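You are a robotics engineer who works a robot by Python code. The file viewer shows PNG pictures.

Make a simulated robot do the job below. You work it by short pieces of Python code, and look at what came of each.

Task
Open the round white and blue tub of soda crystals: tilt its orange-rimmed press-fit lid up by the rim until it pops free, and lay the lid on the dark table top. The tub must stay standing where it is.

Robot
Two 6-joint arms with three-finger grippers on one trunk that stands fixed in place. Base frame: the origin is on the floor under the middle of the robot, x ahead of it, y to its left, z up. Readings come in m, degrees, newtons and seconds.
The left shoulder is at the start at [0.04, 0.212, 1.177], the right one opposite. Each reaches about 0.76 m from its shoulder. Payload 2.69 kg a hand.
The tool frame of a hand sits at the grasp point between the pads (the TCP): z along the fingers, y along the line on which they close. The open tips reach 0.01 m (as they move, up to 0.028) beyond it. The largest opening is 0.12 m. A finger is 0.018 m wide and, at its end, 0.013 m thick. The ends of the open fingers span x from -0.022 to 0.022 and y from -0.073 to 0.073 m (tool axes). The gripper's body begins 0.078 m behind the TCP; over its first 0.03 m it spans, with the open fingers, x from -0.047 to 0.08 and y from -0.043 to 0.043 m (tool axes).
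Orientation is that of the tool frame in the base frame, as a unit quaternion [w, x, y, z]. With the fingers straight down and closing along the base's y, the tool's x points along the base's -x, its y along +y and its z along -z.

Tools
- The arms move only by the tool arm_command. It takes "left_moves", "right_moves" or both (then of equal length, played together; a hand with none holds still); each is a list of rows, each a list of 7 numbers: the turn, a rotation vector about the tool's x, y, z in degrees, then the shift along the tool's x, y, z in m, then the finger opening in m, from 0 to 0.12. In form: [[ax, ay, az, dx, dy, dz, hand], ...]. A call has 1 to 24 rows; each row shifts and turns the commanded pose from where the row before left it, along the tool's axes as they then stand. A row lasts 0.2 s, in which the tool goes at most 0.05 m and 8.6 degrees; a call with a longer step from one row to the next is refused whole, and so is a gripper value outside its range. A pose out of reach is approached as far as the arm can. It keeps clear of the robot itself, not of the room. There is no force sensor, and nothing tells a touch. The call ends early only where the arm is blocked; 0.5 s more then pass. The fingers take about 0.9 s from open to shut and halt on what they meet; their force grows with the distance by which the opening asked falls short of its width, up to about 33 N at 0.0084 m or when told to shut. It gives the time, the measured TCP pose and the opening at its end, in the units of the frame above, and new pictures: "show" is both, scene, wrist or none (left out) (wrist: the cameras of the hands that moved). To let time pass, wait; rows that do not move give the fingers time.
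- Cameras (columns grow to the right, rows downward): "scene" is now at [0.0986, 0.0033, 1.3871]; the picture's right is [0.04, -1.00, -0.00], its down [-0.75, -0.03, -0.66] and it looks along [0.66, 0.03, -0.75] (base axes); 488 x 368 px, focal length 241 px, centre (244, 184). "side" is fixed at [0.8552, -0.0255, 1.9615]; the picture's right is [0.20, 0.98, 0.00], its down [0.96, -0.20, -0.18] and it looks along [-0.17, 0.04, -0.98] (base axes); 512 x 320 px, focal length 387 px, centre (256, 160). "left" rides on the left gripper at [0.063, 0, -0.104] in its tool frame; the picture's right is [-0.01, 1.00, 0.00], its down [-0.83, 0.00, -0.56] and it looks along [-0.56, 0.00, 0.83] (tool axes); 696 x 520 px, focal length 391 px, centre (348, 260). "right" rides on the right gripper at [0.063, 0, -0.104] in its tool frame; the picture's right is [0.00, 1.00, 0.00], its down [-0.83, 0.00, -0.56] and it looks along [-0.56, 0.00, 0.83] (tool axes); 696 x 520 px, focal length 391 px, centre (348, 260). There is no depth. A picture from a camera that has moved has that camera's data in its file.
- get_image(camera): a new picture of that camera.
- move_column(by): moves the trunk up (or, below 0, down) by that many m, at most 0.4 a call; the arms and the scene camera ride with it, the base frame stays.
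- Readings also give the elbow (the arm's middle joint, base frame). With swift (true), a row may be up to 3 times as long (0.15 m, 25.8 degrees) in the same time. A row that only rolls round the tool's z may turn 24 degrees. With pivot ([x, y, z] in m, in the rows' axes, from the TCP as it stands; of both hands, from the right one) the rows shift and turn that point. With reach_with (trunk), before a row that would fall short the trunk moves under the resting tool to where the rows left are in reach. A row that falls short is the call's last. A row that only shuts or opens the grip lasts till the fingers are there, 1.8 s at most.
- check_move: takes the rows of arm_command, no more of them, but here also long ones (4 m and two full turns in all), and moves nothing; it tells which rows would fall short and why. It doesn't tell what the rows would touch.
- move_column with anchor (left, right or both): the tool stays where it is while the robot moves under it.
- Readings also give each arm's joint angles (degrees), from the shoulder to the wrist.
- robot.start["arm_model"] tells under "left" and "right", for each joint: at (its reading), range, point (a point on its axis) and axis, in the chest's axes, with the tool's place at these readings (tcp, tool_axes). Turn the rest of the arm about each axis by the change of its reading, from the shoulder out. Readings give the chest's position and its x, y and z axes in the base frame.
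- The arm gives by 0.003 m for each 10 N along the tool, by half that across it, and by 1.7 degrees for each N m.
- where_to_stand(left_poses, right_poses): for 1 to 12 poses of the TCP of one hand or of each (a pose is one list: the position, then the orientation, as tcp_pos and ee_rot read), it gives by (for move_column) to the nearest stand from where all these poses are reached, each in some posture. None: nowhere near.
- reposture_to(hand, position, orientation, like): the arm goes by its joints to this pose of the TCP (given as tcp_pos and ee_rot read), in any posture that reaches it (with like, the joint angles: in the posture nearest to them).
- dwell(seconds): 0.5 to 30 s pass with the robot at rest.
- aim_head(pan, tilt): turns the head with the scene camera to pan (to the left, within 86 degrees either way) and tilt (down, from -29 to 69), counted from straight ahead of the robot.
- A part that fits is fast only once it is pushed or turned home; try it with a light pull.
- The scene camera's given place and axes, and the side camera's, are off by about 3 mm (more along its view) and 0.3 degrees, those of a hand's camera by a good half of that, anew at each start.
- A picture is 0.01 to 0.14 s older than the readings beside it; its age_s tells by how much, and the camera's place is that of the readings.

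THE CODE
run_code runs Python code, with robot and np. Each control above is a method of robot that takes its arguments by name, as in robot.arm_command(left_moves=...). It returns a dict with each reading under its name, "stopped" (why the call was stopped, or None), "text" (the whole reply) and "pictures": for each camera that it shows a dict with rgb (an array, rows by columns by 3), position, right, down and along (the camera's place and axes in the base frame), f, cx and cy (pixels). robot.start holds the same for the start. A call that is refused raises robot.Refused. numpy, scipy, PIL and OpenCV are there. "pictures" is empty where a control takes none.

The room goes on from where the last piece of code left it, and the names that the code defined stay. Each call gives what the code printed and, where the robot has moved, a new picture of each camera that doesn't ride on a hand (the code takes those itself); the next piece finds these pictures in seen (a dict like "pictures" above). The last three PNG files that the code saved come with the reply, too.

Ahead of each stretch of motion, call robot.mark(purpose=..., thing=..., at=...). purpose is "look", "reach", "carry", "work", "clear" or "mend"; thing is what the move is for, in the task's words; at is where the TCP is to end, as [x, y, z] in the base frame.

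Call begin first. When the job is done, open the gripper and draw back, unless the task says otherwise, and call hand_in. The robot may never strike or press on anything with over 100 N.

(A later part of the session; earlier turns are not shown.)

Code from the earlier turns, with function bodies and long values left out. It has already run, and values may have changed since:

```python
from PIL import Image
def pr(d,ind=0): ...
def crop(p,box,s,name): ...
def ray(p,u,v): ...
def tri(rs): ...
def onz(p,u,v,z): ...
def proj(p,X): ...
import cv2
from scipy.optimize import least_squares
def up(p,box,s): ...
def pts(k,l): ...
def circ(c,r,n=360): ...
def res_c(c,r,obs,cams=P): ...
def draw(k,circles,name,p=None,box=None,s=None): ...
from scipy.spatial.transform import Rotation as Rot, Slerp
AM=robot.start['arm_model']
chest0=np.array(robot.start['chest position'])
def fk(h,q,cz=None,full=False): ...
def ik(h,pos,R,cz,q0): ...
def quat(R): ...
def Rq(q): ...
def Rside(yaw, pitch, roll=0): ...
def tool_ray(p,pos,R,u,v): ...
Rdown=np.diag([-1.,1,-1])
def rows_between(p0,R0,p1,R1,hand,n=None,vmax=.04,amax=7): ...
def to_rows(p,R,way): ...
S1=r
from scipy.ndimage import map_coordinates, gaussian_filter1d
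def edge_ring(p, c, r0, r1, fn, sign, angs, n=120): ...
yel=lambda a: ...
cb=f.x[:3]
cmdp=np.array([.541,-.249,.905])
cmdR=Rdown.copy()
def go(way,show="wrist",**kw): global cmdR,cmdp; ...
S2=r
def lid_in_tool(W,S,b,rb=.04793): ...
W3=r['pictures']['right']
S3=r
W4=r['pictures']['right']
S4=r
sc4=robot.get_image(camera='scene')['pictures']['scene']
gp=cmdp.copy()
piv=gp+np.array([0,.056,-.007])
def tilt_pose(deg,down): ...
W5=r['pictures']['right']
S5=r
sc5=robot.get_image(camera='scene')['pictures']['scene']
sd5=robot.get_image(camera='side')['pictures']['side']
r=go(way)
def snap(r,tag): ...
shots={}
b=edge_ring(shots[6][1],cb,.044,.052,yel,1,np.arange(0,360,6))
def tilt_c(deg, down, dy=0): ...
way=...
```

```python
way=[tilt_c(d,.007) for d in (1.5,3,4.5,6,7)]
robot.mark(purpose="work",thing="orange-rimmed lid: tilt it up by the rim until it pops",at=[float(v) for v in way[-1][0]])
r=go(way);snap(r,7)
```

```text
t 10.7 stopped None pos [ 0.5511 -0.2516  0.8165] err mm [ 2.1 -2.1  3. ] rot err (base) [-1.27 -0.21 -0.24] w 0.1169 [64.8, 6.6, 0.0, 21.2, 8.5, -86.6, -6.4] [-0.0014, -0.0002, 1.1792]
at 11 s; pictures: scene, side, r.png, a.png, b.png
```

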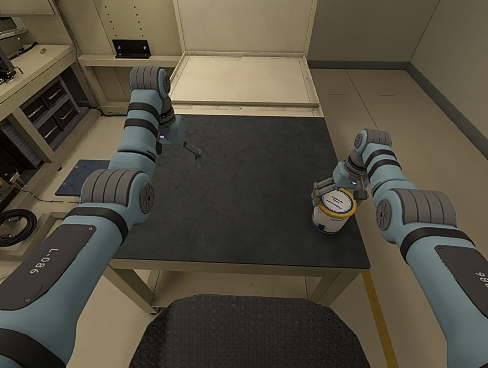

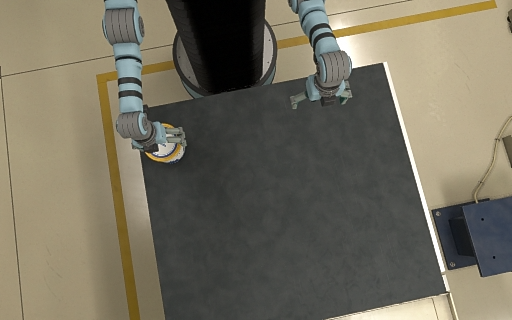

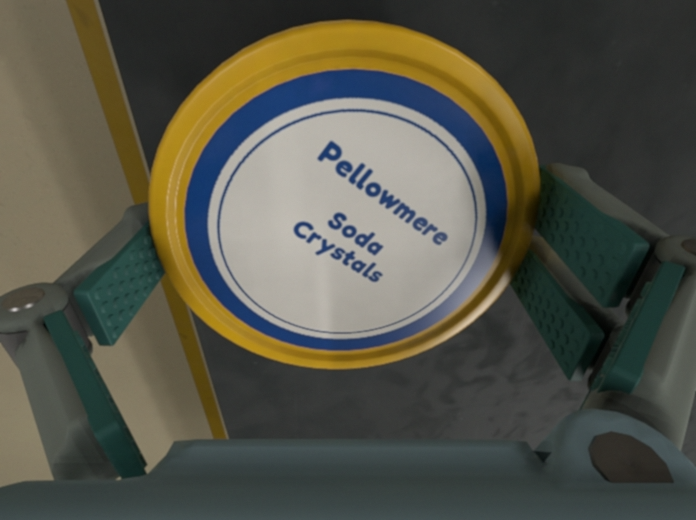

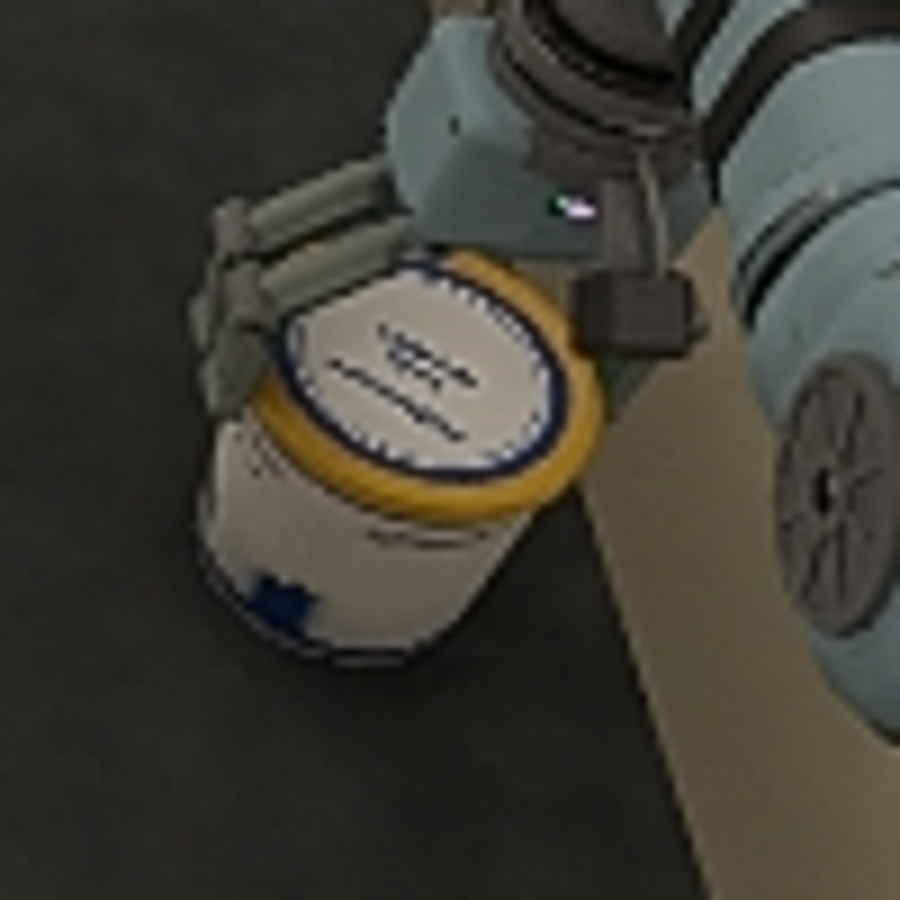

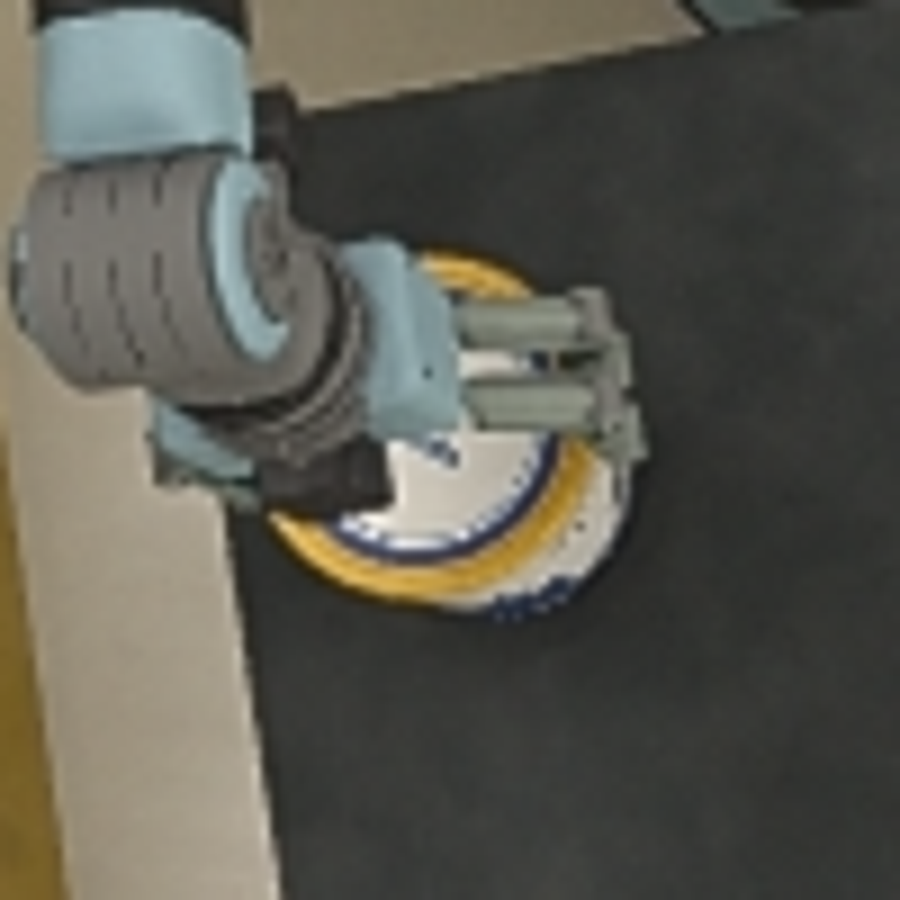

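```python
CAMT=dict(position=np.array([.0628,-.0002,-.105]),along=np.array([-.5562,.003,.831]),right=np.array([.005,1,-.0003]),f=391.2,cx=348.,cy=260.)
CAMT['along']/=np.linalg.norm(CAMT['along']);CAMT['right']-=CAMT['along']*(CAMT['right']@CAMT['along']);CAMT['right']/=np.linalg.norm(CAMT['right']);CAMT['down']=np.cross(CAMT['along'],CAMT['right'])
def ring_px(W):
    a=W['rgb'].astype(float)
    m=((a[...,2]-a[...,0])>25)&((a[...,2]-a[...,1])>15)
    n,lab,st,cen=cv2.connectedComponentsWithStats(m.astype(np.uint8))
    i=1+np.argmax(st[1:,4]);ys,xs=np.nonzero(lab==i)
    hull=cv2.convexHull(np.c_[xs,ys].astype(np.int32))[:,0,:].astype(np.float32)
    (cx,cy),(A,B),ang=cv2.fitEllipse(hull)
    out=[];Y=yel(a)
    for t in np.radians(np.arange(0,360,4)):
        e=np.array([A/2*np.cos(t),B/2*np.sin(t)]);ca,sa=np.cos(np.radians(ang)),np.sin(np.radians(ang))
        e=np.array([ca*e[0]-sa*e[1],sa*e[0]+ca*e[1]])
        ss=np.linspace(.92,1.08,100);q=np.array([cx,cy])+ss[:,None]*e
        v=map_coordinates(Y,[q[:,1],q[:,0]],order=3,mode='nearest');d=np.gradient(gaussian_filter1d(v,3))
        out.append(q[np.argmax(d[3:-3])+3]+.5)
    return np.array(out)
def lid_pose(W,rb=.04793):
    q=ring_px(W);rs=[ray(CAMT,u,v) for u,v in q];D=np.array([d for o,d in rs]);o=CAMT['position']
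    def f(x):
        n=Rot.from_rotvec([x[3],x[4],0]).apply([0,0,1.]);t=((x[:3]-o)@n)/(D@n);X=o+D*t[:,None]
        return np.linalg.norm(X-x[:3],axis=1)-rb
    s=least_squares(f,[0,0,.003,0,0],loss='soft_l1',f_scale=.0002)
    return s.x[:3],np.degrees(s.x[3:]),s.fun.std()
for nm,W,S in [('3',W3,S3),('4',W4,S4),('5',W5,S5),('6',shots[6][1],shots[6][0]),('7',shots[7][1],shots[7][0])]:
    c,a,e=lid_pose(W);R=Rq(S['right_ee_rot']);n=R@Rot.from_rotvec(np.radians([a[0],a[1],0])).apply([0,0,-1.])
    print(nm,np.round(c*1000,1),np.round(a,2),round(e*1000,2),'base',np.round(np.array(S['right_tcp_pos'])+R@c,4),'normal deg',np.round(np.degrees(n[:2]),2))
ims=[up(p,(305,175,365,245),8).astype(np.uint8) for p in (sc4,shots[6][2],shots[7][2])]
Image.fromarray(np.clip(np.hstack(ims)*1.5,0,255).astype(np.uint8)).save('a.png')
```

```text
3 [ 1.5 -0.8  0.7] [-0.16 -0.14] 0.04 base [ 0.5476 -0.2494  0.8178] normal deg [-0.03 -0.16]
4 [1.6 0.4 0.9] [ 0.01 -0.13] 0.04 base [ 0.5469 -0.2476  0.8196] normal deg [-0.01  0.01]
5 [1.6 0.5 0.9] [-0.02 -0.15] 0.04 base [ 0.5474 -0.2463  0.8245] normal deg [-0.04  7.75]
6 [1.5 0.4 0.9] [ 0.   -0.15] 0.04 base [ 0.5476 -0.2492  0.8198] normal deg [-0.15 -0.11]
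7 [ 1.1  0.7 -3.1] [4.1  1.16] 0.05 base [ 0.55   -0.2512  0.8196] normal deg [ 0.94 -1.63]
at 11 s; pictures: a.png
```

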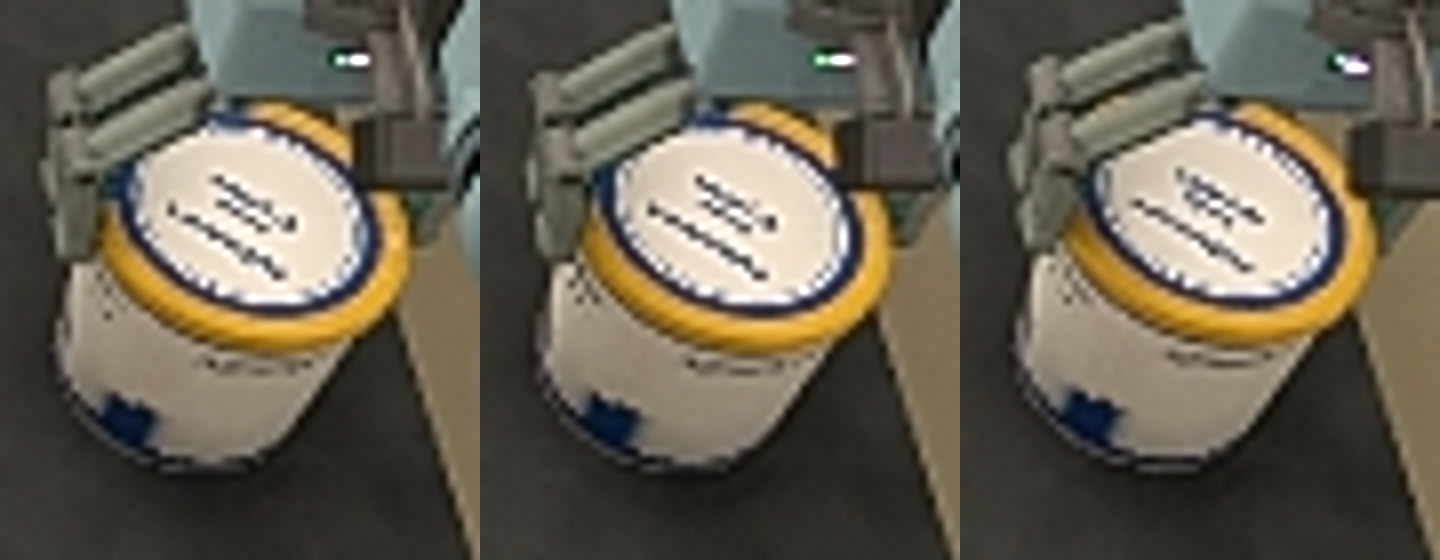

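```python
def flex(S):
    q=np.array(S['right_joint angles']);p,R=fk('right',q);p=p-chest0
    A=np.array(S['chest axes']).T;p=A@p+np.array(S['chest position']);R=A@R
    mp=np.array(S['right_tcp_pos']);mR=Rq(S['right_ee_rot'])
    return np.round((mp-p)*1000,1),np.round(np.degrees(Rot.from_matrix(mR@R.T).as_rotvec()),2),np.round(p,4)
for nm,S in [(0,robot.start),(1,S1),(2,S2),(3,S3),(4,S4),(5,S5),(6,shots[6][0]),(7,shots[7][0])]: print(nm,flex(S),S['chest axes'])
print(cmdp,np.round(ik('right',cmdp,cmdR,None,[60,5,0,40,0,-100,0])[0],1))
r_=robot.get_image(camera='right');print(r_['text'])
```

```text
0 (array([-0.4, -0.4, -1.3]), array([-0.01,  0.07,  0.03]), array([ 0.3435, -0.4004,  0.9971])) [[1.0, 0.0, -0.0002], [0.0, 1.0, 0.0001], [0.0002, -0.0001, 1.0]]
1 (array([ 0.4,  0.8, -1.3]), array([ 0.05, -0.07,  0.01]), array([ 0.5408, -0.2496,  0.9048])) [[1.0, 0.0, -0.0003], [0.0, 1.0, -0.0003], [0.0003, 0.0003, 1.0]]
2 (array([0.7, 0.5, 0.3]), array([ 0.08, -0.12,  0.04]), array([ 0.5444, -0.2508,  0.8383])) [[1.0, 0.0, -0.0003], [0.0, 1.0, 0.0], [0.0003, 0.0, 1.0]]
3 (array([ 1. , -0.2, -0.9]), array([ 0.05, -0.05, -0.1 ]), array([ 0.5481, -0.2484,  0.8194])) [[1.0, 0.0, -0.0003], [0.0, 1.0, 0.0001], [0.0003, -0.0001, 1.0]]
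4 (array([-1.5,  0.4, -0.8]), array([0.08, 0.07, 0.02]), array([ 0.55  , -0.2484,  0.8213])) [[1.0, -0.0002, -0.0001], [0.0002, 1.0, 0.0002], [0.0001, -0.0002, 1.0]]
5 (array([-0.4,  1.5, -0.4]), array([-0.01,  0.08,  0.  ]), array([ 0.5494, -0.2481,  0.8259])) [[1.0, -0.0003, -0.0006], [0.0003, 1.0, 0.0001], [0.0006, -0.0001, 1.0]]
6 (array([ 0.7, -1.1,  1.4]), array([ 0.06, -0.13, -0.01]), array([ 0.5484, -0.2485,  0.8193])) [[1.0, -0.0002, 0.0017], [0.0002, 1.0, -0.0006], [-0.0017, 0.0006, 1.0]]
7 (array([ 1.5, -1. , -1.2]), array([ 0.03,  0.01, -0.1 ]), array([ 0.5496, -0.2506,  0.8177])) [[1.0, -0.0002, 0.0009], [0.0002, 1.0, 0.0003], [-0.0009, -0.0003, 1.0]]
[ 0.549      -0.24953122  0.81345528] [ 63.4   7.1   0.   23.6  10.2 -88.   -6.8]
taken
at 11 s; pictures: none, as the robot has not moved
```

```python
bp,bR=cmdp.copy(),cmdR.copy();pv=np.array([.549,-.249-.03,.816])
def more(d,dx=0):
    Rx=Rot.from_euler('x',d,degrees=True).as_matrix()
    return (pv+Rx@(bp-pv)+[dx,0,0],Rx@bR,.10)
way=[more(d,-.0015*d/5) for d in (1.25,2.5,3.75,5)]
print(robot.check_move(right_moves=to_rows(cmdp,cmdR,way))['text'],np.round(ik('right',way[-1][0],way[-1][1],None,[60,5,0,40,0,-100,0])[0],1))
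robot.mark(purpose="work",thing="orange-rimmed lid: tilt it up by the rim until it pops",at=[float(v) for v in way[-1][0]])
r=go(way);snap(r,8)
def report(tag):
    S,W=shots[tag][:2]
    c,a,e=lid_pose(W);R=Rq(S['right_ee_rot']);n=R@Rot.from_rotvec(np.radians([a[0],a[1],0])).apply([0,0,-1.])
    print(tag,np.round(c*1000,1),np.round(a,2),round(e*1000,2),'base',np.round(np.array(S['right_tcp_pos'])+R@c,4),'normal deg',np.round(np.degrees(n[:2]),2),flex(S),S['chest axes'])
report(8)
def strip(tags,name='a.png'):
    ims=[up(shots[t][2],(305,175,365,245),8) for t in tags]
    Image.fromarray(np.clip(np.hstack(ims)*1.5,0,255).astype(np.uint8)).save(name)
strip([6,7,8])
```

```text
every row is in reach [ 64.8   9.1   0.   20.2  15.8 -87.1  -9.4]
t 12.0 stopped None pos [ 0.5501 -0.2509  0.8202] err mm [ 2.6 -1.5  4.2] rot err (base) [-1.45 -0.46 -0.05] w 0.1169 [66.4, 8.7, 0.0, 17.9, 14.1, -85.7, -9.1] [-0.0015, 0.0004, 1.1778]
8 [ 1.   0.6 -3.1] [4.35 1.68] 0.04 base [ 0.549  -0.2509  0.8233] normal deg [ 1.22 -6.19] (array([ 0.4, -0.2, -0.7]), array([-0.06,  0.07,  0.09]), array([ 0.5497, -0.2507,  0.8209])) [[1.0, 0.0004, 0.0011], [-0.0004, 1.0, -0.0001], [-0.0011, 0.0001, 1.0]]
at 12 s; pictures: scene, side, r.png, b.png, a.png
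```

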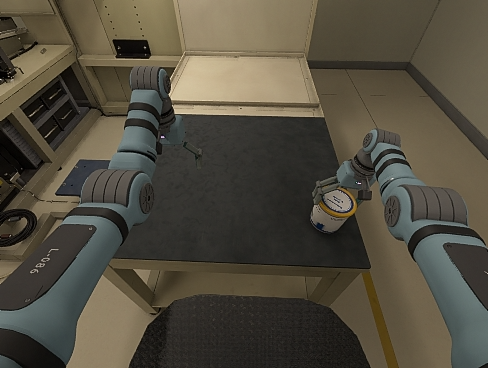

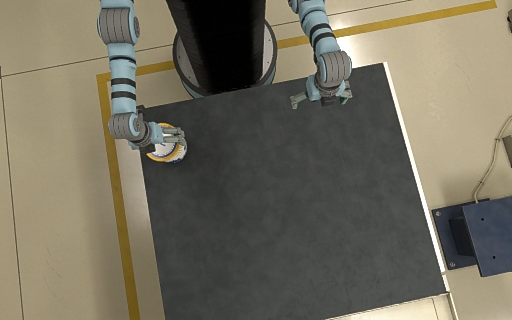

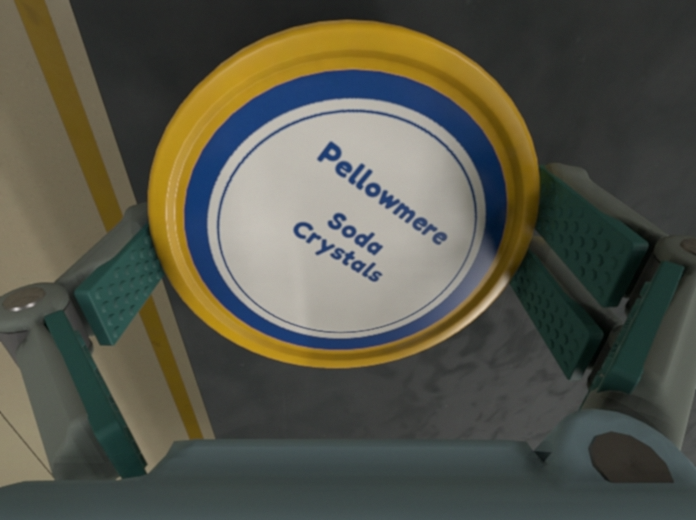

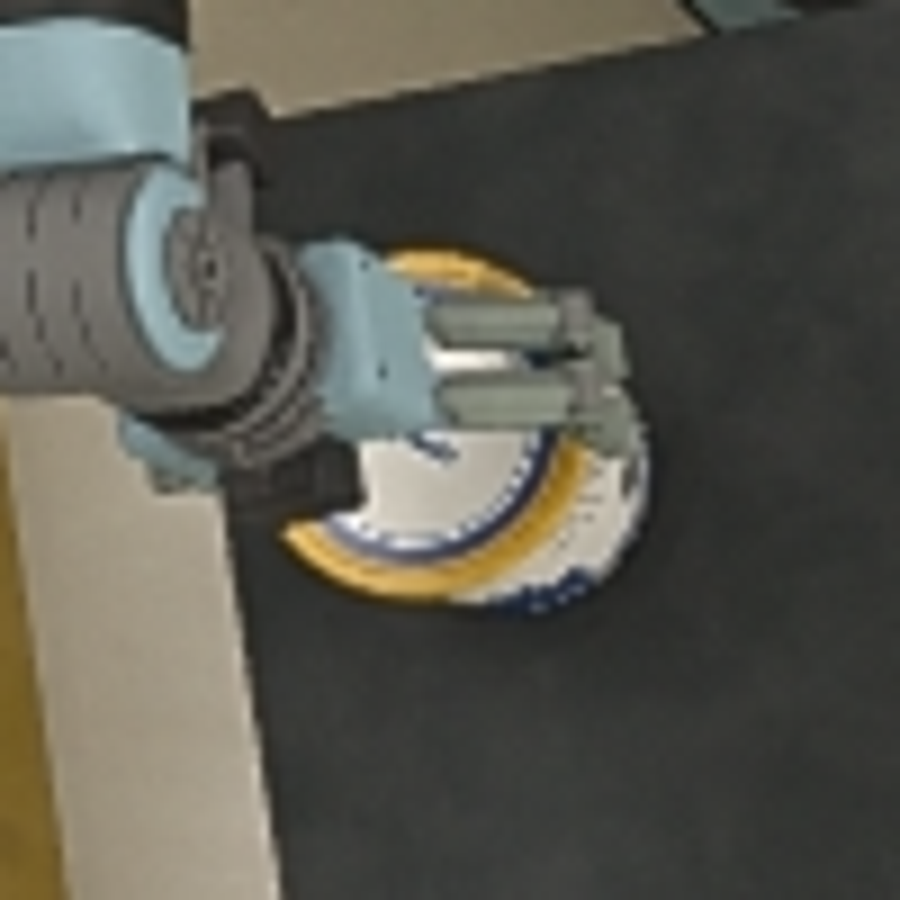

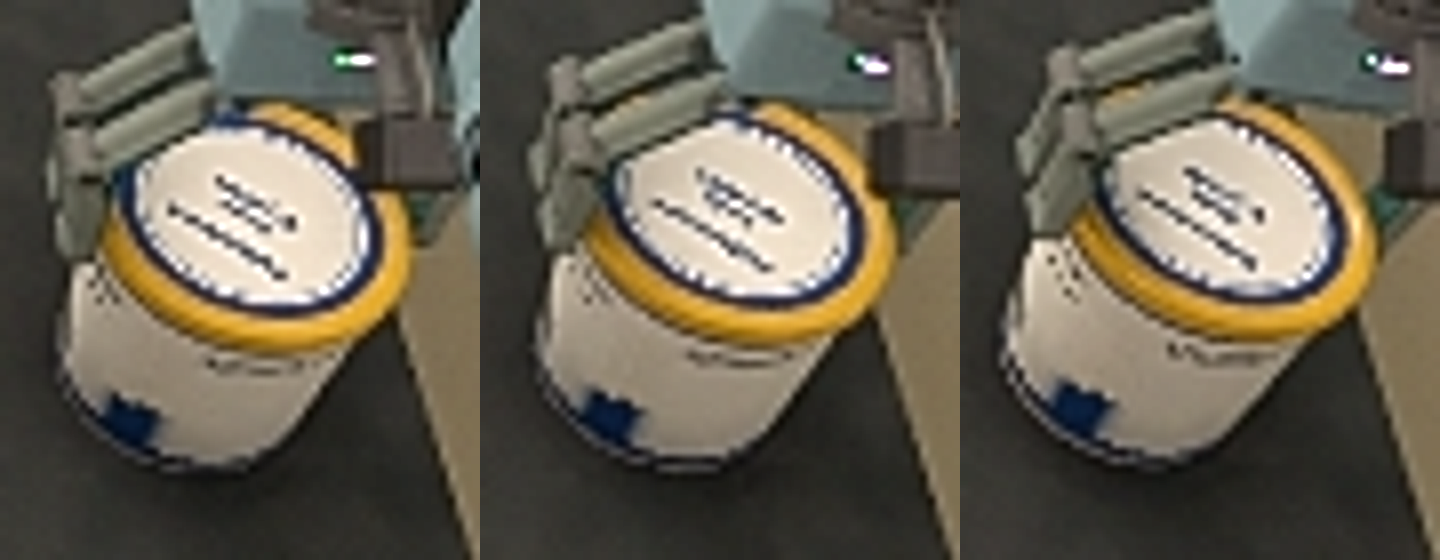

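```python
TZ=.711;C=np.array([.547,-.249])
def Rleft(yaw,pitch):  # closing line upright, camera on the robot's side
    R=Rside(yaw,pitch,0)
    for roll in (90,-90):
        Rr=R@Rot.from_euler('z',roll,degrees=True).as_matrix()
        if Rr[0,0]<0: return Rr
out=[]
for cz in [1.08,1.06,1.04,1.02]:
    qs_=[]
    for d,dz in [(-8,0),(6,.008),(0,.04)]:
        Rx=Rot.from_euler('x',d,degrees=True).as_matrix()
        q,e,ea=ik('right',np.array([.547,-.249,.817+dz]),Rx@Rdown,cz,[60,5,0,40,0,-100,0]);qs_.append((round(q[5],1),round(e*1000,1)))
    print('cz',cz,'right j6',qs_)
    for yaw in [-65,-70,-75,-80]:
        for pitch in [15,20]:
            R=Rleft(yaw,pitch);az=np.radians((yaw+180+90)/2)
            u=np.array([np.cos(np.radians(yaw)),np.sin(np.radians(yaw))]);l=np.array([u[1],-u[0]])
            tip2=C-u*.044-l*.008   # 6 mm into the wall, shifted a little away from the robot
            tip=np.r_[tip2,TZ+.022];tcp=tip-R[:,2]*.028
            q,e,ea=ik('left',tcp,R,cz,[50,-20,0,35,70,-50,0])
            print('  ',yaw,pitch,np.round(q,1),round(e*1000,1),'body low',round(tcp[2]-R[2,2]*.078-.043*abs(R[2,1])-TZ,3))
```

```text
cz 1.08 right j6 [(np.float64(-111.6), np.float64(0.0)), (np.float64(-112.2), np.float64(0.0)), (np.float64(-115.0), np.float64(3.9))]
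   -65 15 [ 38.3 -23.    0.   32.8  66.3 -43.8  -7.4] 1.6 body low 0.008
   -65 20 [ 40.2 -23.    0.   33.5  58.5 -45.7   0.4] 6.7 body low 0.018
   -70 15 [ 50.  -21.1   0.   12.   78.8 -44.6 -20.8] 2.4 body low 0.008
   -70 20 [ 46.4 -22.3   0.   23.8  62.4 -46.2  -4.6] 0.0 body low 0.018
   -75 15 [ 51.4 -20.3   0.   12.   75.8 -47.9 -18.8] 12.1 body low 0.008
   -75 20 [ 53.4 -21.    0.   12.   68.5 -47.2 -12.2] 8.2 body low 0.018
   -80 15 [ 52.7 -19.7   0.   12.   73.3 -50.8 -17.4] 22.0 body low 0.008
   -80 20 [ 54.5 -20.4   0.   12.   66.7 -50.2 -11.9] 18.4 body low 0.018
cz 1.06 right j6 [(np.float64(-114.3), np.float64(0.0)), (np.float64(-114.8), np.float64(0.0)), (np.float64(-115.0), np.float64(7.4))]
   -65 15 [ 37.3 -23.    0.   39.   62.2 -47.4  -1.4] 5.6 body low 0.008
   -65 20 [ 39.4 -23.    0.   39.5  55.1 -49.7   5.6] 10.5 body low 0.018
   -70 15 [ 43.3 -21.9   0.   30.   65.9 -48.8  -5.7] 0.0 body low 0.008
   -70 20 [ 42.7 -23.    0.   35.5  54.8 -50.8   4.6] 1.0 body low 0.018
   -75 15 [ 53.3 -20.3   0.   12.   75.2 -49.5 -16.7] 6.0 body low 0.008
   -75 20 [ 55.4 -21.1   0.   12.   67.9 -49.   -9.9] 2.5 body low 0.018
   -80 15 [ 54.6 -19.7   0.   12.   73.  -52.4 -15.5] 16.2 body low 0.008
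   -80 20 [ 56.5 -20.4   0.   12.   66.4 -52.   -9.8] 12.9 body low 0.018
cz 1.04 right j6 [(np.float64(-115.0), np.float64(3.9)), (np.float64(-115.0), np.float64(4.3)), (np.float64(-115.0), np.float64(9.3))]
   -65 15 [ 37.  -23.    0.   44.   59.3 -50.8   3.6] 9.4 body low 0.008
   -65 20 [ 39.2 -23.    0.   44.2  52.8 -53.3  10. ] 14.0 body low 0.018
   -70 15 [ 40.2 -22.9   0.   40.4  58.8 -52.2   3.1] 0.0 body low 0.008
   -70 20 [ 42.5 -23.    0.   40.3  52.7 -54.4   8.8] 4.5 body low 0.018
   -75 15 [ 55.3 -20.3   0.   12.   74.7 -51.1 -14.4] 0.5 body low 0.008
   -75 20 [ 50.2 -21.7   0.   27.1  58.8 -54.2   1.6] 0.0 body low 0.018
   -80 15 [ 56.5 -19.7   0.   12.   72.6 -54.  -13.5] 10.9 body low 0.008
   -80 20 [ 58.6 -20.5   0.   12.   66.  -53.7  -7.7] 7.9 body low 0.018
cz 1.02 right j6 [(np.float64(-115.0), np.float64(7.7)), (np.float64(-115.0), np.float64(7.2)), (np.float64(-115.0), np.float64(9.9))]
   -65 15 [ 37.2 -23.    0.   48.2  57.  -53.9   7.9] 12.9 body low 0.008
   -65 20 [ 39.6 -23.    0.   48.2  51.1 -56.6  13.8] 17.3 body low 0.018
   -70 15 [ 40.1 -23.    0.   44.8  56.6 -55.3   7.4] 3.1 body low 0.008
   -70 20 [ 42.7 -23.    0.   44.3  51.1 -57.7  12.5] 7.6 body low 0.018
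   -75 15 [ 47.8 -21.3   0.   31.9  63.  -56.    0.4] 0.0 body low 0.008
   -75 20 [ 47.4 -22.5   0.   37.1  53.3 -58.2   9.1] 0.0 body low 0.018
   -80 15 [ 58.6 -19.7   0.   12.   72.3 -55.6 -11.4] 6.1 body low 0.008
   -80 20 [ 60.7 -20.5   0.   12.   65.6 -55.4  -5.6] 3.4 body low 0.018
at 12 s; pictures: none, as the robot has not moved
```

```python
Rt=Rot.from_euler('x',4.3,degrees=True).as_matrix()@Rdown
tp=np.array([.548,-.2458,.8168])
sl=Slerp([0,1],Rot.from_matrix([cmdR,Rt]));s0=cmdp.copy()
way=[(s0+(tp-s0)*u+[0,0,dz],sl(u).as_matrix(),.10) for u,dz in [(.2,.002),(.5,.0025),(.8,.001),(1,0)]]
robot.mark(purpose="mend",thing="tub: stand it upright again",at=[float(v) for v in tp])
r=go(way);snap(r,9);report(9);strip([6,8,9])
```

```text
t 13.1 stopped None pos [ 0.5484 -0.2468  0.8168] err mm [ 0.4 -1.   0. ] rot err (base) [-0.06 -0.34 -0.01] w 0.1169 [60.9, 5.7, 0.0, 30.2, 7.1, -91.3, -4.7] [0.0007, -0.0004, 1.1778]
9 [ 1.1  0.6 -3. ] [4.21 0.97] 0.05 base [ 0.5473 -0.2464  0.8199] normal deg [ 0.62 -0.03] (array([ 0.3, -0.2, -0.5]), array([-0.08, -0.1 ,  0.12]), array([ 0.5481, -0.2466,  0.8173])) [[1.0, 0.0001, -0.0007], [-0.0001, 1.0, 0.0001], [0.0007, -0.0001, 1.0]]
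at 13 s; pictures: scene, side, r.png, b.png, a.png
```

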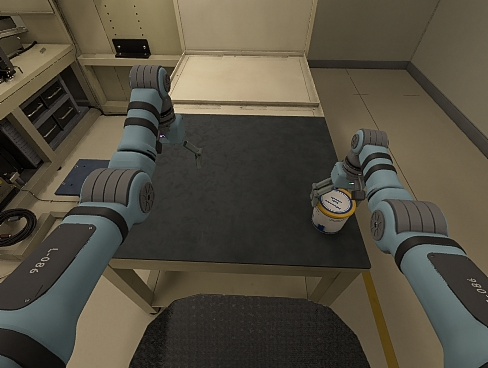

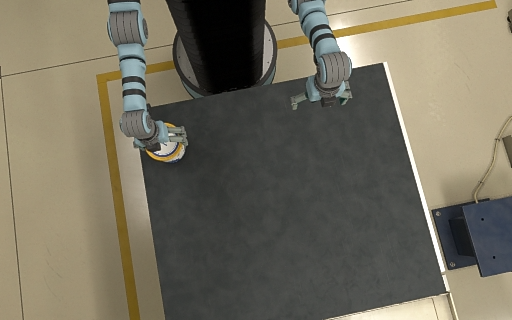

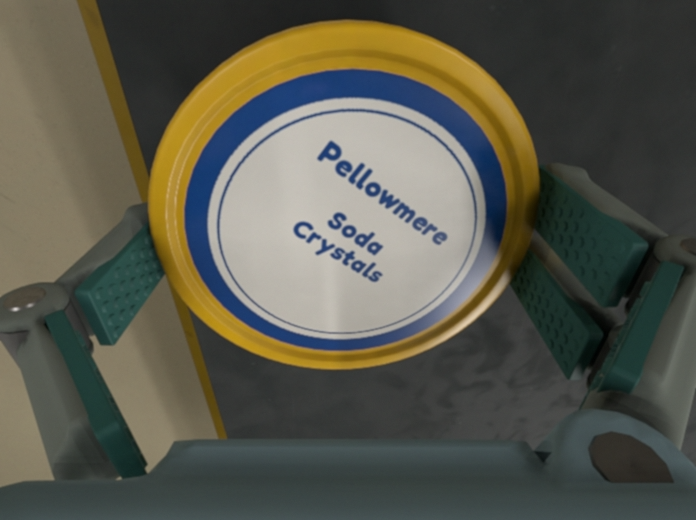

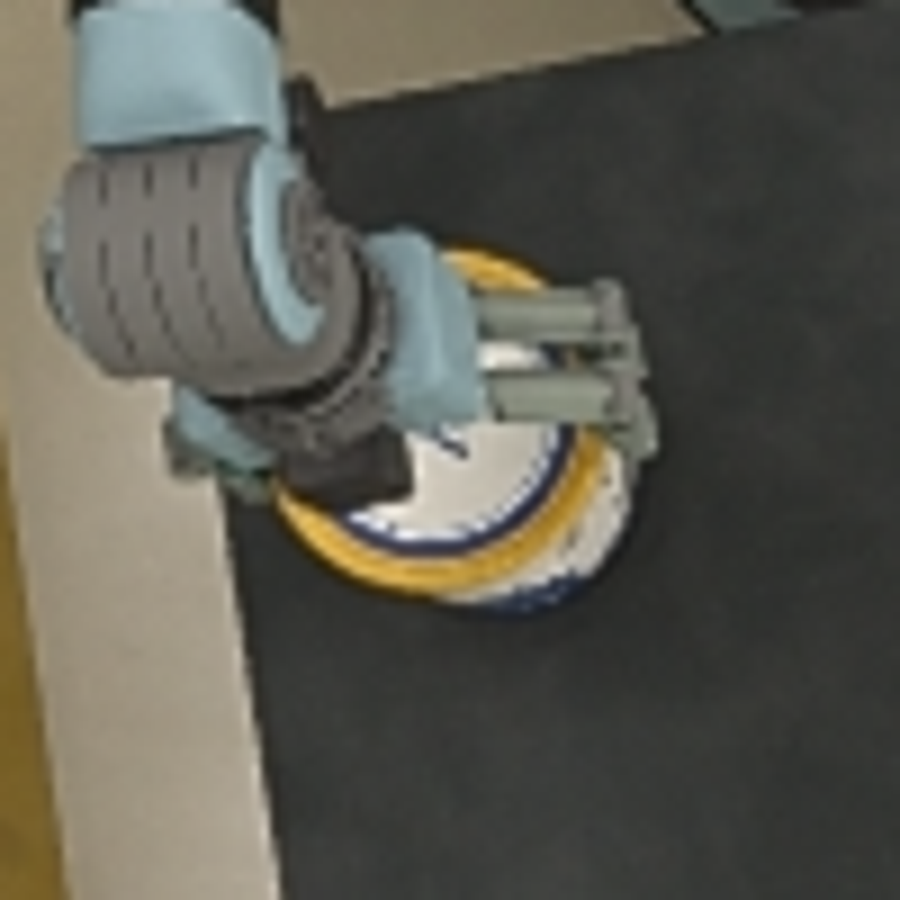

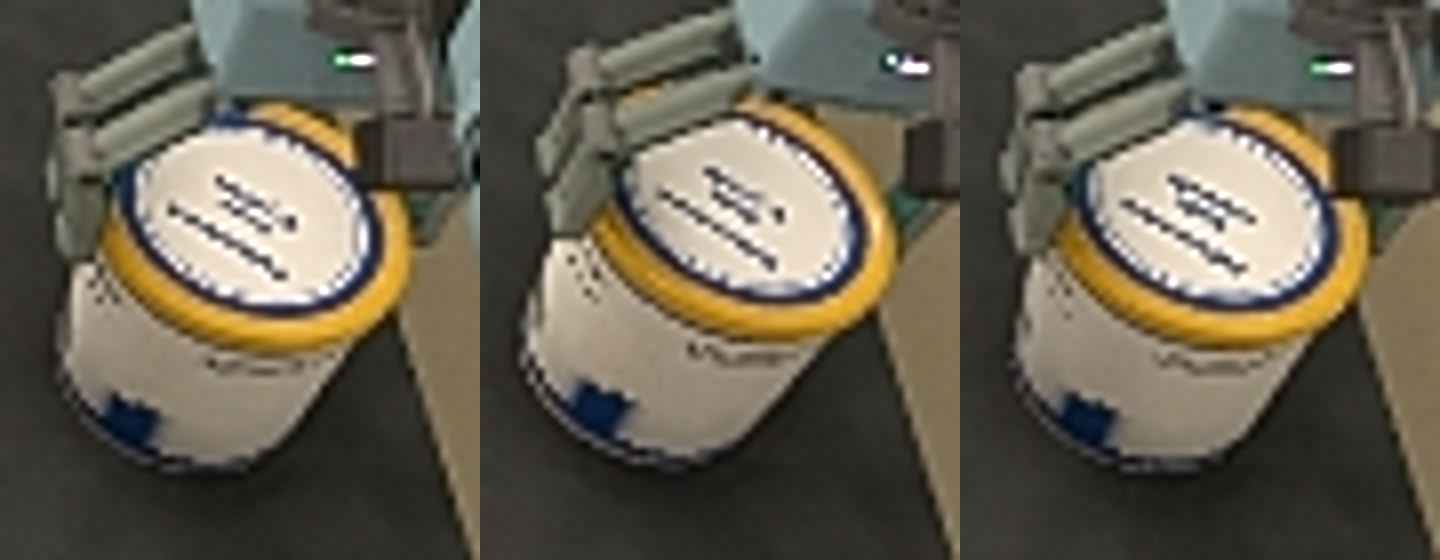

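```python
C=np.array([.5468,-.246]);LZ=.8196
def left_pose(yaw,pitch,gap,h=.023,shift=0.):
    R=Rleft(yaw,pitch);u=np.array([np.cos(np.radians(yaw)),np.sin(np.radians(yaw))]);l=np.array([u[1],-u[0]])
    tip=np.r_[C-u*(.0498+gap)-l*shift,TZ+h]
    return tip-R[:,2]*.028,R
def right_R(az,tilt,pitch):
    # closing line along azimuth az; tilt>0 lifts the pair's (+y) side; pitch about the closing line
    return Rot.from_euler('z',az-90,degrees=True).as_matrix()@Rot.from_euler('x',tilt,degrees=True).as_matrix()@Rot.from_euler('y',pitch,degrees=True).as_matrix()@Rdown
for cz in [1.08,1.07,1.06]:
    print('cz',cz)
    for pitch in [0,3,5]:
        o=[]
        for tl,dz in [(-6,0),(2,.008),(8,.014),(6,.035)]:
            q,e,ea=ik('right',np.r_[C,.8125+dz],right_R(108,tl,pitch),cz,[60,5,0,40,0,-100,0]);o.append((round(q[3]),round(float(q[5]),1),round(float(e)*1000,1)))
        print('  right pitch',pitch,o)
    for yaw in [-66,-68,-70,-72]:
        for pitch in [16,19]:
            o=[]
            for gap in (0,-.009):
                p,R=left_pose(yaw,pitch,gap,shift=.003);q,e,ea=ik('left',p,R,cz,[50,-20,0,35,70,-50,0]);o.append((round(float(q[1]),1),round(float(q[3]),1),round(float(e)*1000,1)))
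            print('  left',yaw,pitch,o)
```

```text
cz 1.08
  right pitch 0 [(53, -111.8, 0.0), (46, -111.9, 0.0), (39, -110.7, 0.0), (43, -114.3, 0.0)]
  right pitch 3 [(46, -110.6, 0.0), (37, -109.8, 0.0), (26, -106.7, 0.0), (32, -111.4, 0.0)]
  right pitch 5 [(40, -109.3, 0.0), (29, -107.1, 0.0), (12, -100.2, 1.3), (20, -106.5, 0.0)]
  left -66 16 [(-23.0, 40.7, 1.0), (-23.0, 32.9, 2.5)]
  left -66 19 [(-23.0, 41.1, 4.1), (-23.0, 33.2, 5.6)]
  left -68 16 [(-22.2, 36.5, 0.0), (-22.7, 29.8, 0.0)]
  left -68 19 [(-23.0, 40.0, 0.3), (-23.0, 31.9, 1.9)]
  left -70 16 [(-21.2, 29.3, 0.0), (-21.6, 17.4, 0.0)]
  left -70 19 [(-22.0, 34.4, 0.0), (-22.5, 27.0, 0.0)]
  left -72 16 [(-20.1, 12.0, 0.2), (-21.1, 12.0, 3.4)]
  left -72 19 [(-21.0, 25.6, 0.0), (-21.5, 12.0, 1.0)]
cz 1.07
  right pitch 0 [(54, -113.2, 0.0), (47, -113.3, 0.0), (40, -112.1, 0.0), (42, -115.0, 0.9)]
  right pitch 3 [(47, -112.1, 0.0), (38, -111.3, 0.0), (27, -108.3, 0.0), (33, -112.6, 0.0)]
  right pitch 5 [(41, -110.8, 0.0), (30, -108.7, 0.0), (12, -101.3, 1.0), (21, -107.8, 0.0)]
  left -66 16 [(-23.0, 43.3, 3.0), (-23.0, 36.1, 4.5)]
  left -66 19 [(-23.0, 43.6, 6.0), (-23.0, 36.4, 7.5)]
  left -68 16 [(-22.7, 41.4, 0.0), (-23.0, 35.0, 0.8)]
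  left -68 19 [(-23.0, 42.4, 2.2), (-23.0, 35.1, 3.8)]
  left -70 16 [(-21.7, 35.6, 0.0), (-22.2, 28.9, 0.0)]
  left -70 19 [(-22.5, 39.4, 0.0), (-23.0, 33.6, 0.1)]
  left -72 16 [(-20.7, 27.4, 0.0), (-21.1, 12.0, 0.3)]
  left -72 19 [(-21.5, 32.8, 0.0), (-22.0, 24.9, 0.0)]
cz 1.06
  right pitch 0 [(54, -114.6, 0.0), (47, -114.6, 0.0), (40, -113.4, 0.0), (39, -115.0, 2.6)]
  right pitch 3 [(47, -113.5, 0.0), (39, -112.6, 0.0), (28, -109.7, 0.0), (33, -113.7, 0.0)]
  right pitch 5 [(41, -112.2, 0.0), (31, -110.1, 0.0), (12, -102.5, 0.8), (21, -108.9, 0.0)]
  left -66 16 [(-23.0, 45.6, 4.9), (-23.0, 38.9, 6.5)]
  left -66 19 [(-23.0, 45.9, 7.8), (-23.0, 39.2, 9.4)]
  left -68 16 [(-23.0, 44.6, 1.0), (-23.0, 37.8, 2.7)]
  left -68 19 [(-23.0, 44.7, 4.0), (-23.0, 37.8, 5.7)]
  left -70 16 [(-22.2, 40.5, 0.0), (-22.7, 35.1, 0.0)]
  left -70 19 [(-23.0, 43.4, 0.1), (-23.0, 36.4, 1.9)]
  left -72 16 [(-21.2, 34.0, 0.0), (-21.7, 26.9, 0.0)]
  left -72 19 [(-22.0, 37.9, 0.0), (-22.5, 32.0, 0.0)]
at 13 s; pictures: none, as the robot has not moved
```

```python
pl,Rl=left_pose(-70,17,.02,shift=.003)
def left_path(p0,R0,n=13):
    sl=Slerp([0,1],Rot.from_matrix([R0,Rl]));way=[]
    c1=p0+(pl-p0)*.33+[-.025,0,.0];c2=pl-Rl[:,2]*.12+[0,0,0]
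    ts=np.cumsum([.5,.85]+[1]*(n-5)+[.85,.6,.3]);ts/=ts[-1]
    for t in ts:
        p=(1-t)**3*p0+3*(1-t)**2*t*c1+3*(1-t)*t*t*c2+t**3*pl
        way.append((p,sl(min(1,t/.93)).as_matrix(),float(max(0,.12*(1-t/.5)))))
    return way
q=np.array(AM['left']['at'])
for p,R,h in left_path(np.array([.5514,.2108,.8412]),Rdown):
    q,e,ea=ik('left',p,R,1.07,q);print(np.round(p,3),round(h,3),np.round(q,1),round(e*1000,1))
```

```text
[0.546 0.194 0.837] 0.109 [  66.4   -0.6    0.    49.     3.6 -115.     2.9] 3.4
[0.538 0.166 0.829] 0.091 [  62.7   -1.3    0.    54.3    9.9 -115.     7.7] 7.5
[0.529 0.133 0.821] 0.069 [  56.6   -2.3    0.    63.5   16.9 -115.    13.7] 6.6
[0.52  0.099 0.812] 0.048 [  50.8   -4.     0.    72.2   22.4 -114.5   19.5] 0.0
[0.513 0.064 0.803] 0.026 [  45.9   -5.8    0.    76.6   27.  -110.3   23.6] 0.0
[0.507 0.03  0.794] 0.004 [  41.2   -8.     0.    79.4   30.6 -104.7   26.1] 0.0
[ 0.502 -0.003  0.786] 0.0 [ 36.8 -10.5   0.   80.4  33.4 -97.7  26.8] 0.0
[ 0.5   -0.037  0.777] 0.0 [ 33.  -13.1   0.   79.2  36.3 -89.7  25.8] 0.0
[ 0.5   -0.069  0.768] 0.0 [ 30.2 -15.5   0.   75.5  40.  -80.7  22.9] 0.0
[ 0.503 -0.101  0.759] 0.0 [ 28.9 -17.6   0.   68.6  45.6 -70.9  17.5] 0.0
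[ 0.509 -0.127  0.751] 0.0 [ 29.8 -18.9   0.   59.2  53.1 -62.3  10.1] 0.0
[ 0.514 -0.145  0.745] 0.0 [ 32.5 -20.2   0.   51.5  55.5 -57.8   6. ] 0.0
[ 0.517 -0.154  0.742] 0.0 [ 34.5 -20.7   0.   47.   56.7 -55.6   3.8] 0.0
at 13 s; pictures: none, as the robot has not moved
```

```python
def left_path(p0,R0,n=13):
    sl=Slerp([0,1],Rot.from_matrix([R0,Rl]));way=[]
    c1=p0+(pl-p0)*.33+[.012,0,-.012];c2=pl-Rl[:,2]*.11+[.02,0,0]
    ts=np.cumsum([.5,.85]+[1]*(n-5)+[.85,.6,.3]);ts/=ts[-1]
    for t in ts:
        p=(1-t)**3*p0+3*(1-t)**2*t*c1+3*(1-t)*t*t*c2+t**3*pl
        way.append((p,sl(min(1,t/.96)).as_matrix(),float(max(0,.12*(1-t/.5)))))
    return way
q=np.array(AM['left']['at'])
w_=left_path(np.array([.5514,.2108,.8412]),Rdown)
for (p,R,h),row in zip(w_,to_rows(np.array([.5514,.2108,.8412]),Rdown,w_)):
    q,e,ea=ik('left',p,R,1.07,q)
    low=min((p+R@np.array([sx*.022,sy*(h/2+.013),.028]))[2] for sx in(-1,1) for sy in(-1,1))
    lowb=min((p+R@np.array([sx,sy*.05,-.078]))[2] for sx in(-.047,.08) for sy in(-1,1))
    print(np.round(p,3),round(h,3),np.round(q,1),round(e*1000,1),round(low-TZ,3),round(lowb-TZ,3),round(np.linalg.norm(row[:3]),1),round(np.linalg.norm(row[3:6]),3))
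```

```text
[0.551 0.194 0.835] 0.109 [  66.5   -0.6    0.    48.8    3.4 -114.5    2.8] 0.0 0.092 0.198 3.5 0.017
[0.55  0.166 0.826] 0.091 [  63.5   -1.5    0.    52.4    9.2 -113.6    7.3] 0.0 0.077 0.182 6.0 0.03
[0.546 0.132 0.816] 0.069 [  59.4   -2.7    0.    57.1   15.4 -111.8   12.4] 0.0 0.064 0.163 7.1 0.036
[0.541 0.097 0.806] 0.048 [  55.1   -4.2    0.    61.8   20.9 -109.    17. ] 0.0 0.054 0.143 7.1 0.036
[0.535 0.062 0.797] 0.026 [  50.5   -6.     0.    65.9   25.4 -105.2   20.8] 0.0 0.048 0.124 7.1 0.036
[0.529 0.027 0.789] 0.004 [  46.    -8.2    0.    69.    29.1 -100.1   23.3] 0.0 0.045 0.106 7.1 0.036
[ 0.524 -0.007  0.781] 0.0 [ 41.6 -10.6   0.   70.8  32.2 -94.1  24.5] 0.0 0.039 0.087 7.1 0.036
[ 0.519 -0.041  0.773] 0.0 [ 37.6 -13.1   0.   70.9  35.3 -87.   24.1] 0.0 0.033 0.069 7.1 0.035
[ 0.515 -0.073  0.765] 0.0 [ 34.4 -15.6   0.   68.9  38.9 -79.   21.9] 0.0 0.027 0.051 7.1 0.034
[ 0.514 -0.104  0.757] 0.0 [ 32.3 -17.7   0.   64.1  44.  -70.3  17.4] 0.0 0.021 0.033 7.1 0.032
[ 0.514 -0.129  0.75 ] 0.0 [ 32.  -19.2   0.   57.1  50.7 -62.5  11.1] 0.0 0.017 0.018 6.0 0.026
[ 0.515 -0.146  0.745] 0.0 [ 33.2 -20.1   0.   50.3  56.  -57.4   5.5] 0.0 0.013 0.009 3.2 0.018
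[ 0.517 -0.154  0.742] 0.0 [ 34.5 -20.7   0.   47.   56.7 -55.6   3.8] 0.0 0.011 0.006 0.0 0.009
at 13 s; pictures: none, as the robot has not moved
```

```python
pl,Rl=left_pose(-70,17,.02,h=.029,shift=.003)
robot.mark(purpose="reach",thing="tub: steady its foot with the left fingertips",at=[float(v) for v in left_pose(-70,17,0,shift=.003)[0]])
r=robot.move_column(by=-.108,anchor="right");print(r['text'])
r['pictures']={'right':robot.get_image(camera='right')['pictures']['right']}
snap(r,10);report(10)
```

```text
time: 15.3
left_tcp_pos: [0.5515, 0.2124, 0.8424]
left_ee_rot: [0.0, 0.0, 1.0, 0.0]
left_gripper_width: 0.1201
left_joint angles: [68.2, 0.0, 0.0, 46.1, 0.0, -114.3, -0.1]
left_elbow: [0.3209, 0.2115, 0.9902]
right_tcp_pos: [0.5487, -0.2473, 0.8171]
right_ee_rot: [0.002, 0.0, 0.999, 0.037]
right_gripper_width: 0.1169
right_joint angles: [65.0, 6.2, 0.0, 46.5, 7.5, -111.7, -2.7]
right_elbow: [0.3159, -0.2422, 0.9752]
trunk travel left (down, up): [-0.196, 0.301]
chest position: [-0.0005, -0.0006, 1.0731]
chest axes: [[1.0, 0.0, -0.0006], [0.0, 1.0, 0.0002], [0.0006, -0.0002, 1.0]]
head pan, tilt: [2.6, 48.4]
10 [ 1.   0.6 -3.1] [4.18 0.97] 0.05 base [ 0.5476 -0.2469  0.8202] normal deg [ 0.74 -0.06] (array([ 1.5, -0. , -0. ]), array([-0.12, -0.08,  0.15]), array([ 0.5472, -0.2473,  0.8171])) [[1.0, 0.0, -0.0006], [0.0, 1.0, 0.0002], [0.0006, -0.0002, 1.0]]
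at 15 s; pictures: scene, side, r.png, a.png, b.png
```

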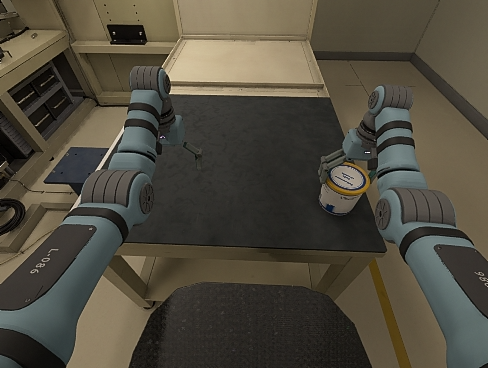

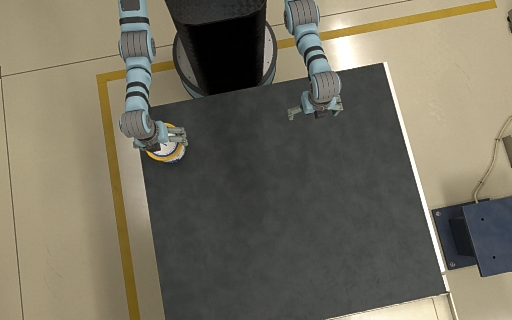

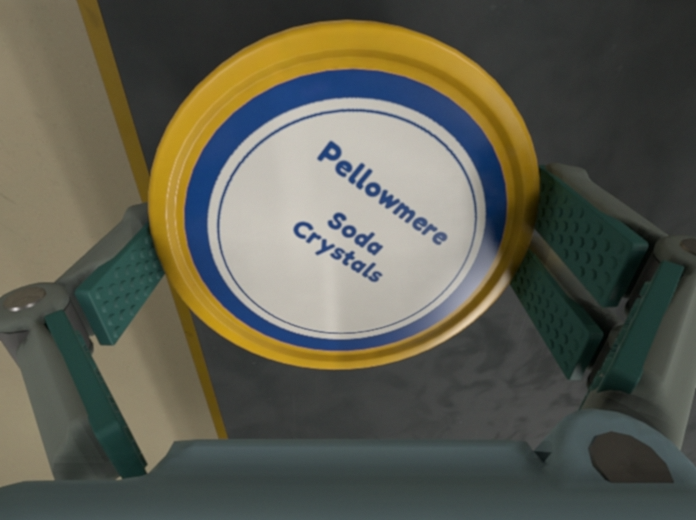

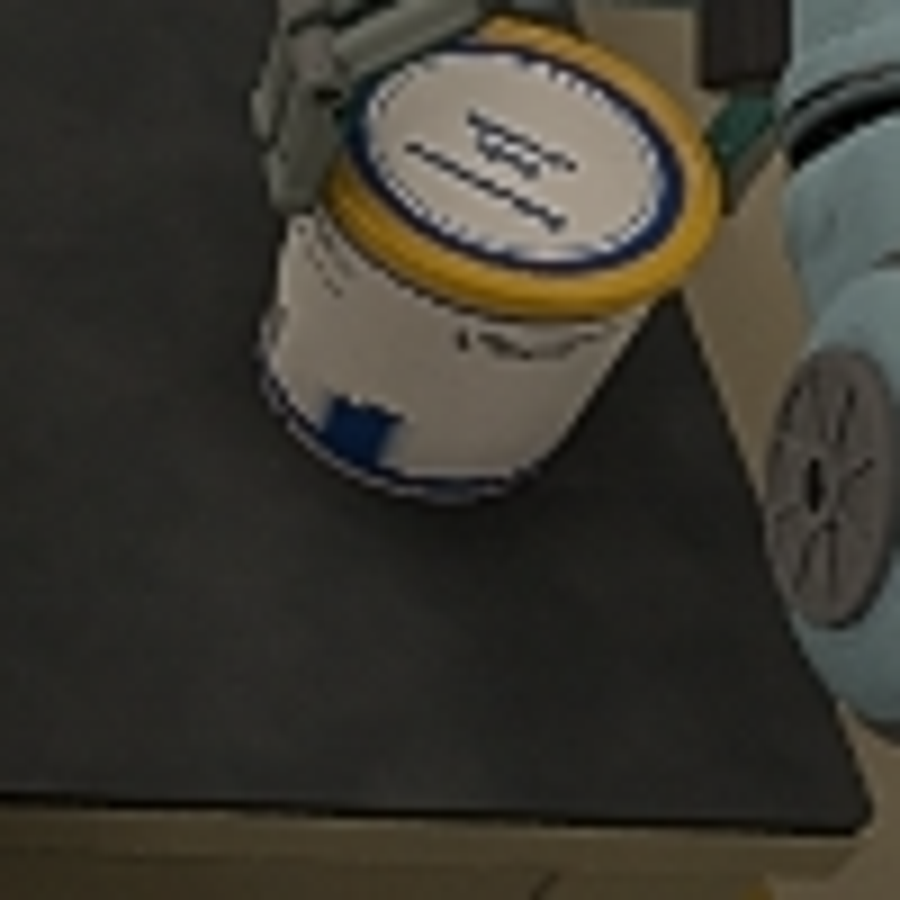

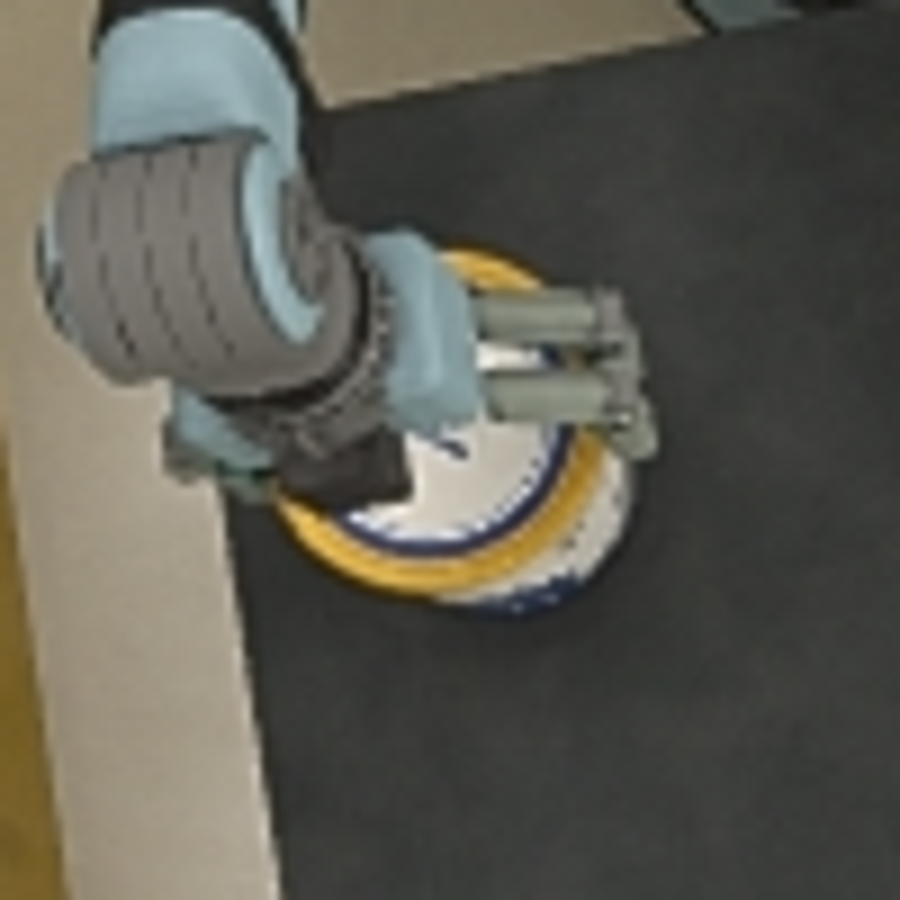

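```python
Lp=np.array([.5515,.2117,.843]);LR=Rdown.copy()
def go2(lway,rway,show="wrist",check=False,**kw):
    global cmdp,cmdR,Lp,LR
    a=dict(left_moves=to_rows(Lp,LR,lway),right_moves=to_rows(cmdp,cmdR,rway))
    if check: return robot.check_move(**a)['text']
    r=robot.arm_command(show=show,**a,**kw)
    cmdp,cmdR=np.array(rway[-1][0]),rway[-1][1];Lp,LR=np.array(lway[-1][0]),lway[-1][1]
    print('t',r['time'],'stopped',r['stopped'],r['chest position'])
    for h,p,R in(('left',Lp,LR),('right',cmdp,cmdR)):
        mp=np.array(r[h+'_tcp_pos']);mR=Rq(r[h+'_ee_rot'])
        print(h,mp,'err mm',np.round((mp-p)*1000,1),'rot err',np.round(np.degrees(Rot.from_matrix(mR@R.T).as_rotvec()),2),'w',r[h+'_gripper_width'],r[h+'_joint angles'])
    return r
lidc=np.array([.5463,-.2465,.8198]);C=lidc[:2].copy()
pl,Rl=left_pose(-70,17,.018,h=.029,shift=.003)
lway=left_path(Lp,LR);n=len(lway)
Rg=right_R(108,-6,2);off0=cmdR.T@(lidc-cmdp);off1=np.array([0,0,-.0055])
sl=Slerp([0,1],Rot.from_matrix([cmdR,Rg]))
us=[0,0,0,.05,.15,.29,.44,.59,.74,.87,.96,1,1]
rway=[]
for u in us:
    R=sl(u).as_matrix();rway.append((lidc-R@(off0+(off1-off0)*u),R,.12))
print(off0,go2(lway,rway,check=True))
```

```text
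[ 0.0017     -0.00047309 -0.00304404] left hand would fall short: row 9, 10, 11, 12, 13 (row 9: the arm would meet the robot's body; short by 0.004 m and 1.0 degrees; the last pose is in reach with the trunk moved by 0.05 m; with reach_with the robot looks for a place from which the rows are in reach)
at 15 s; pictures: scene, side
```

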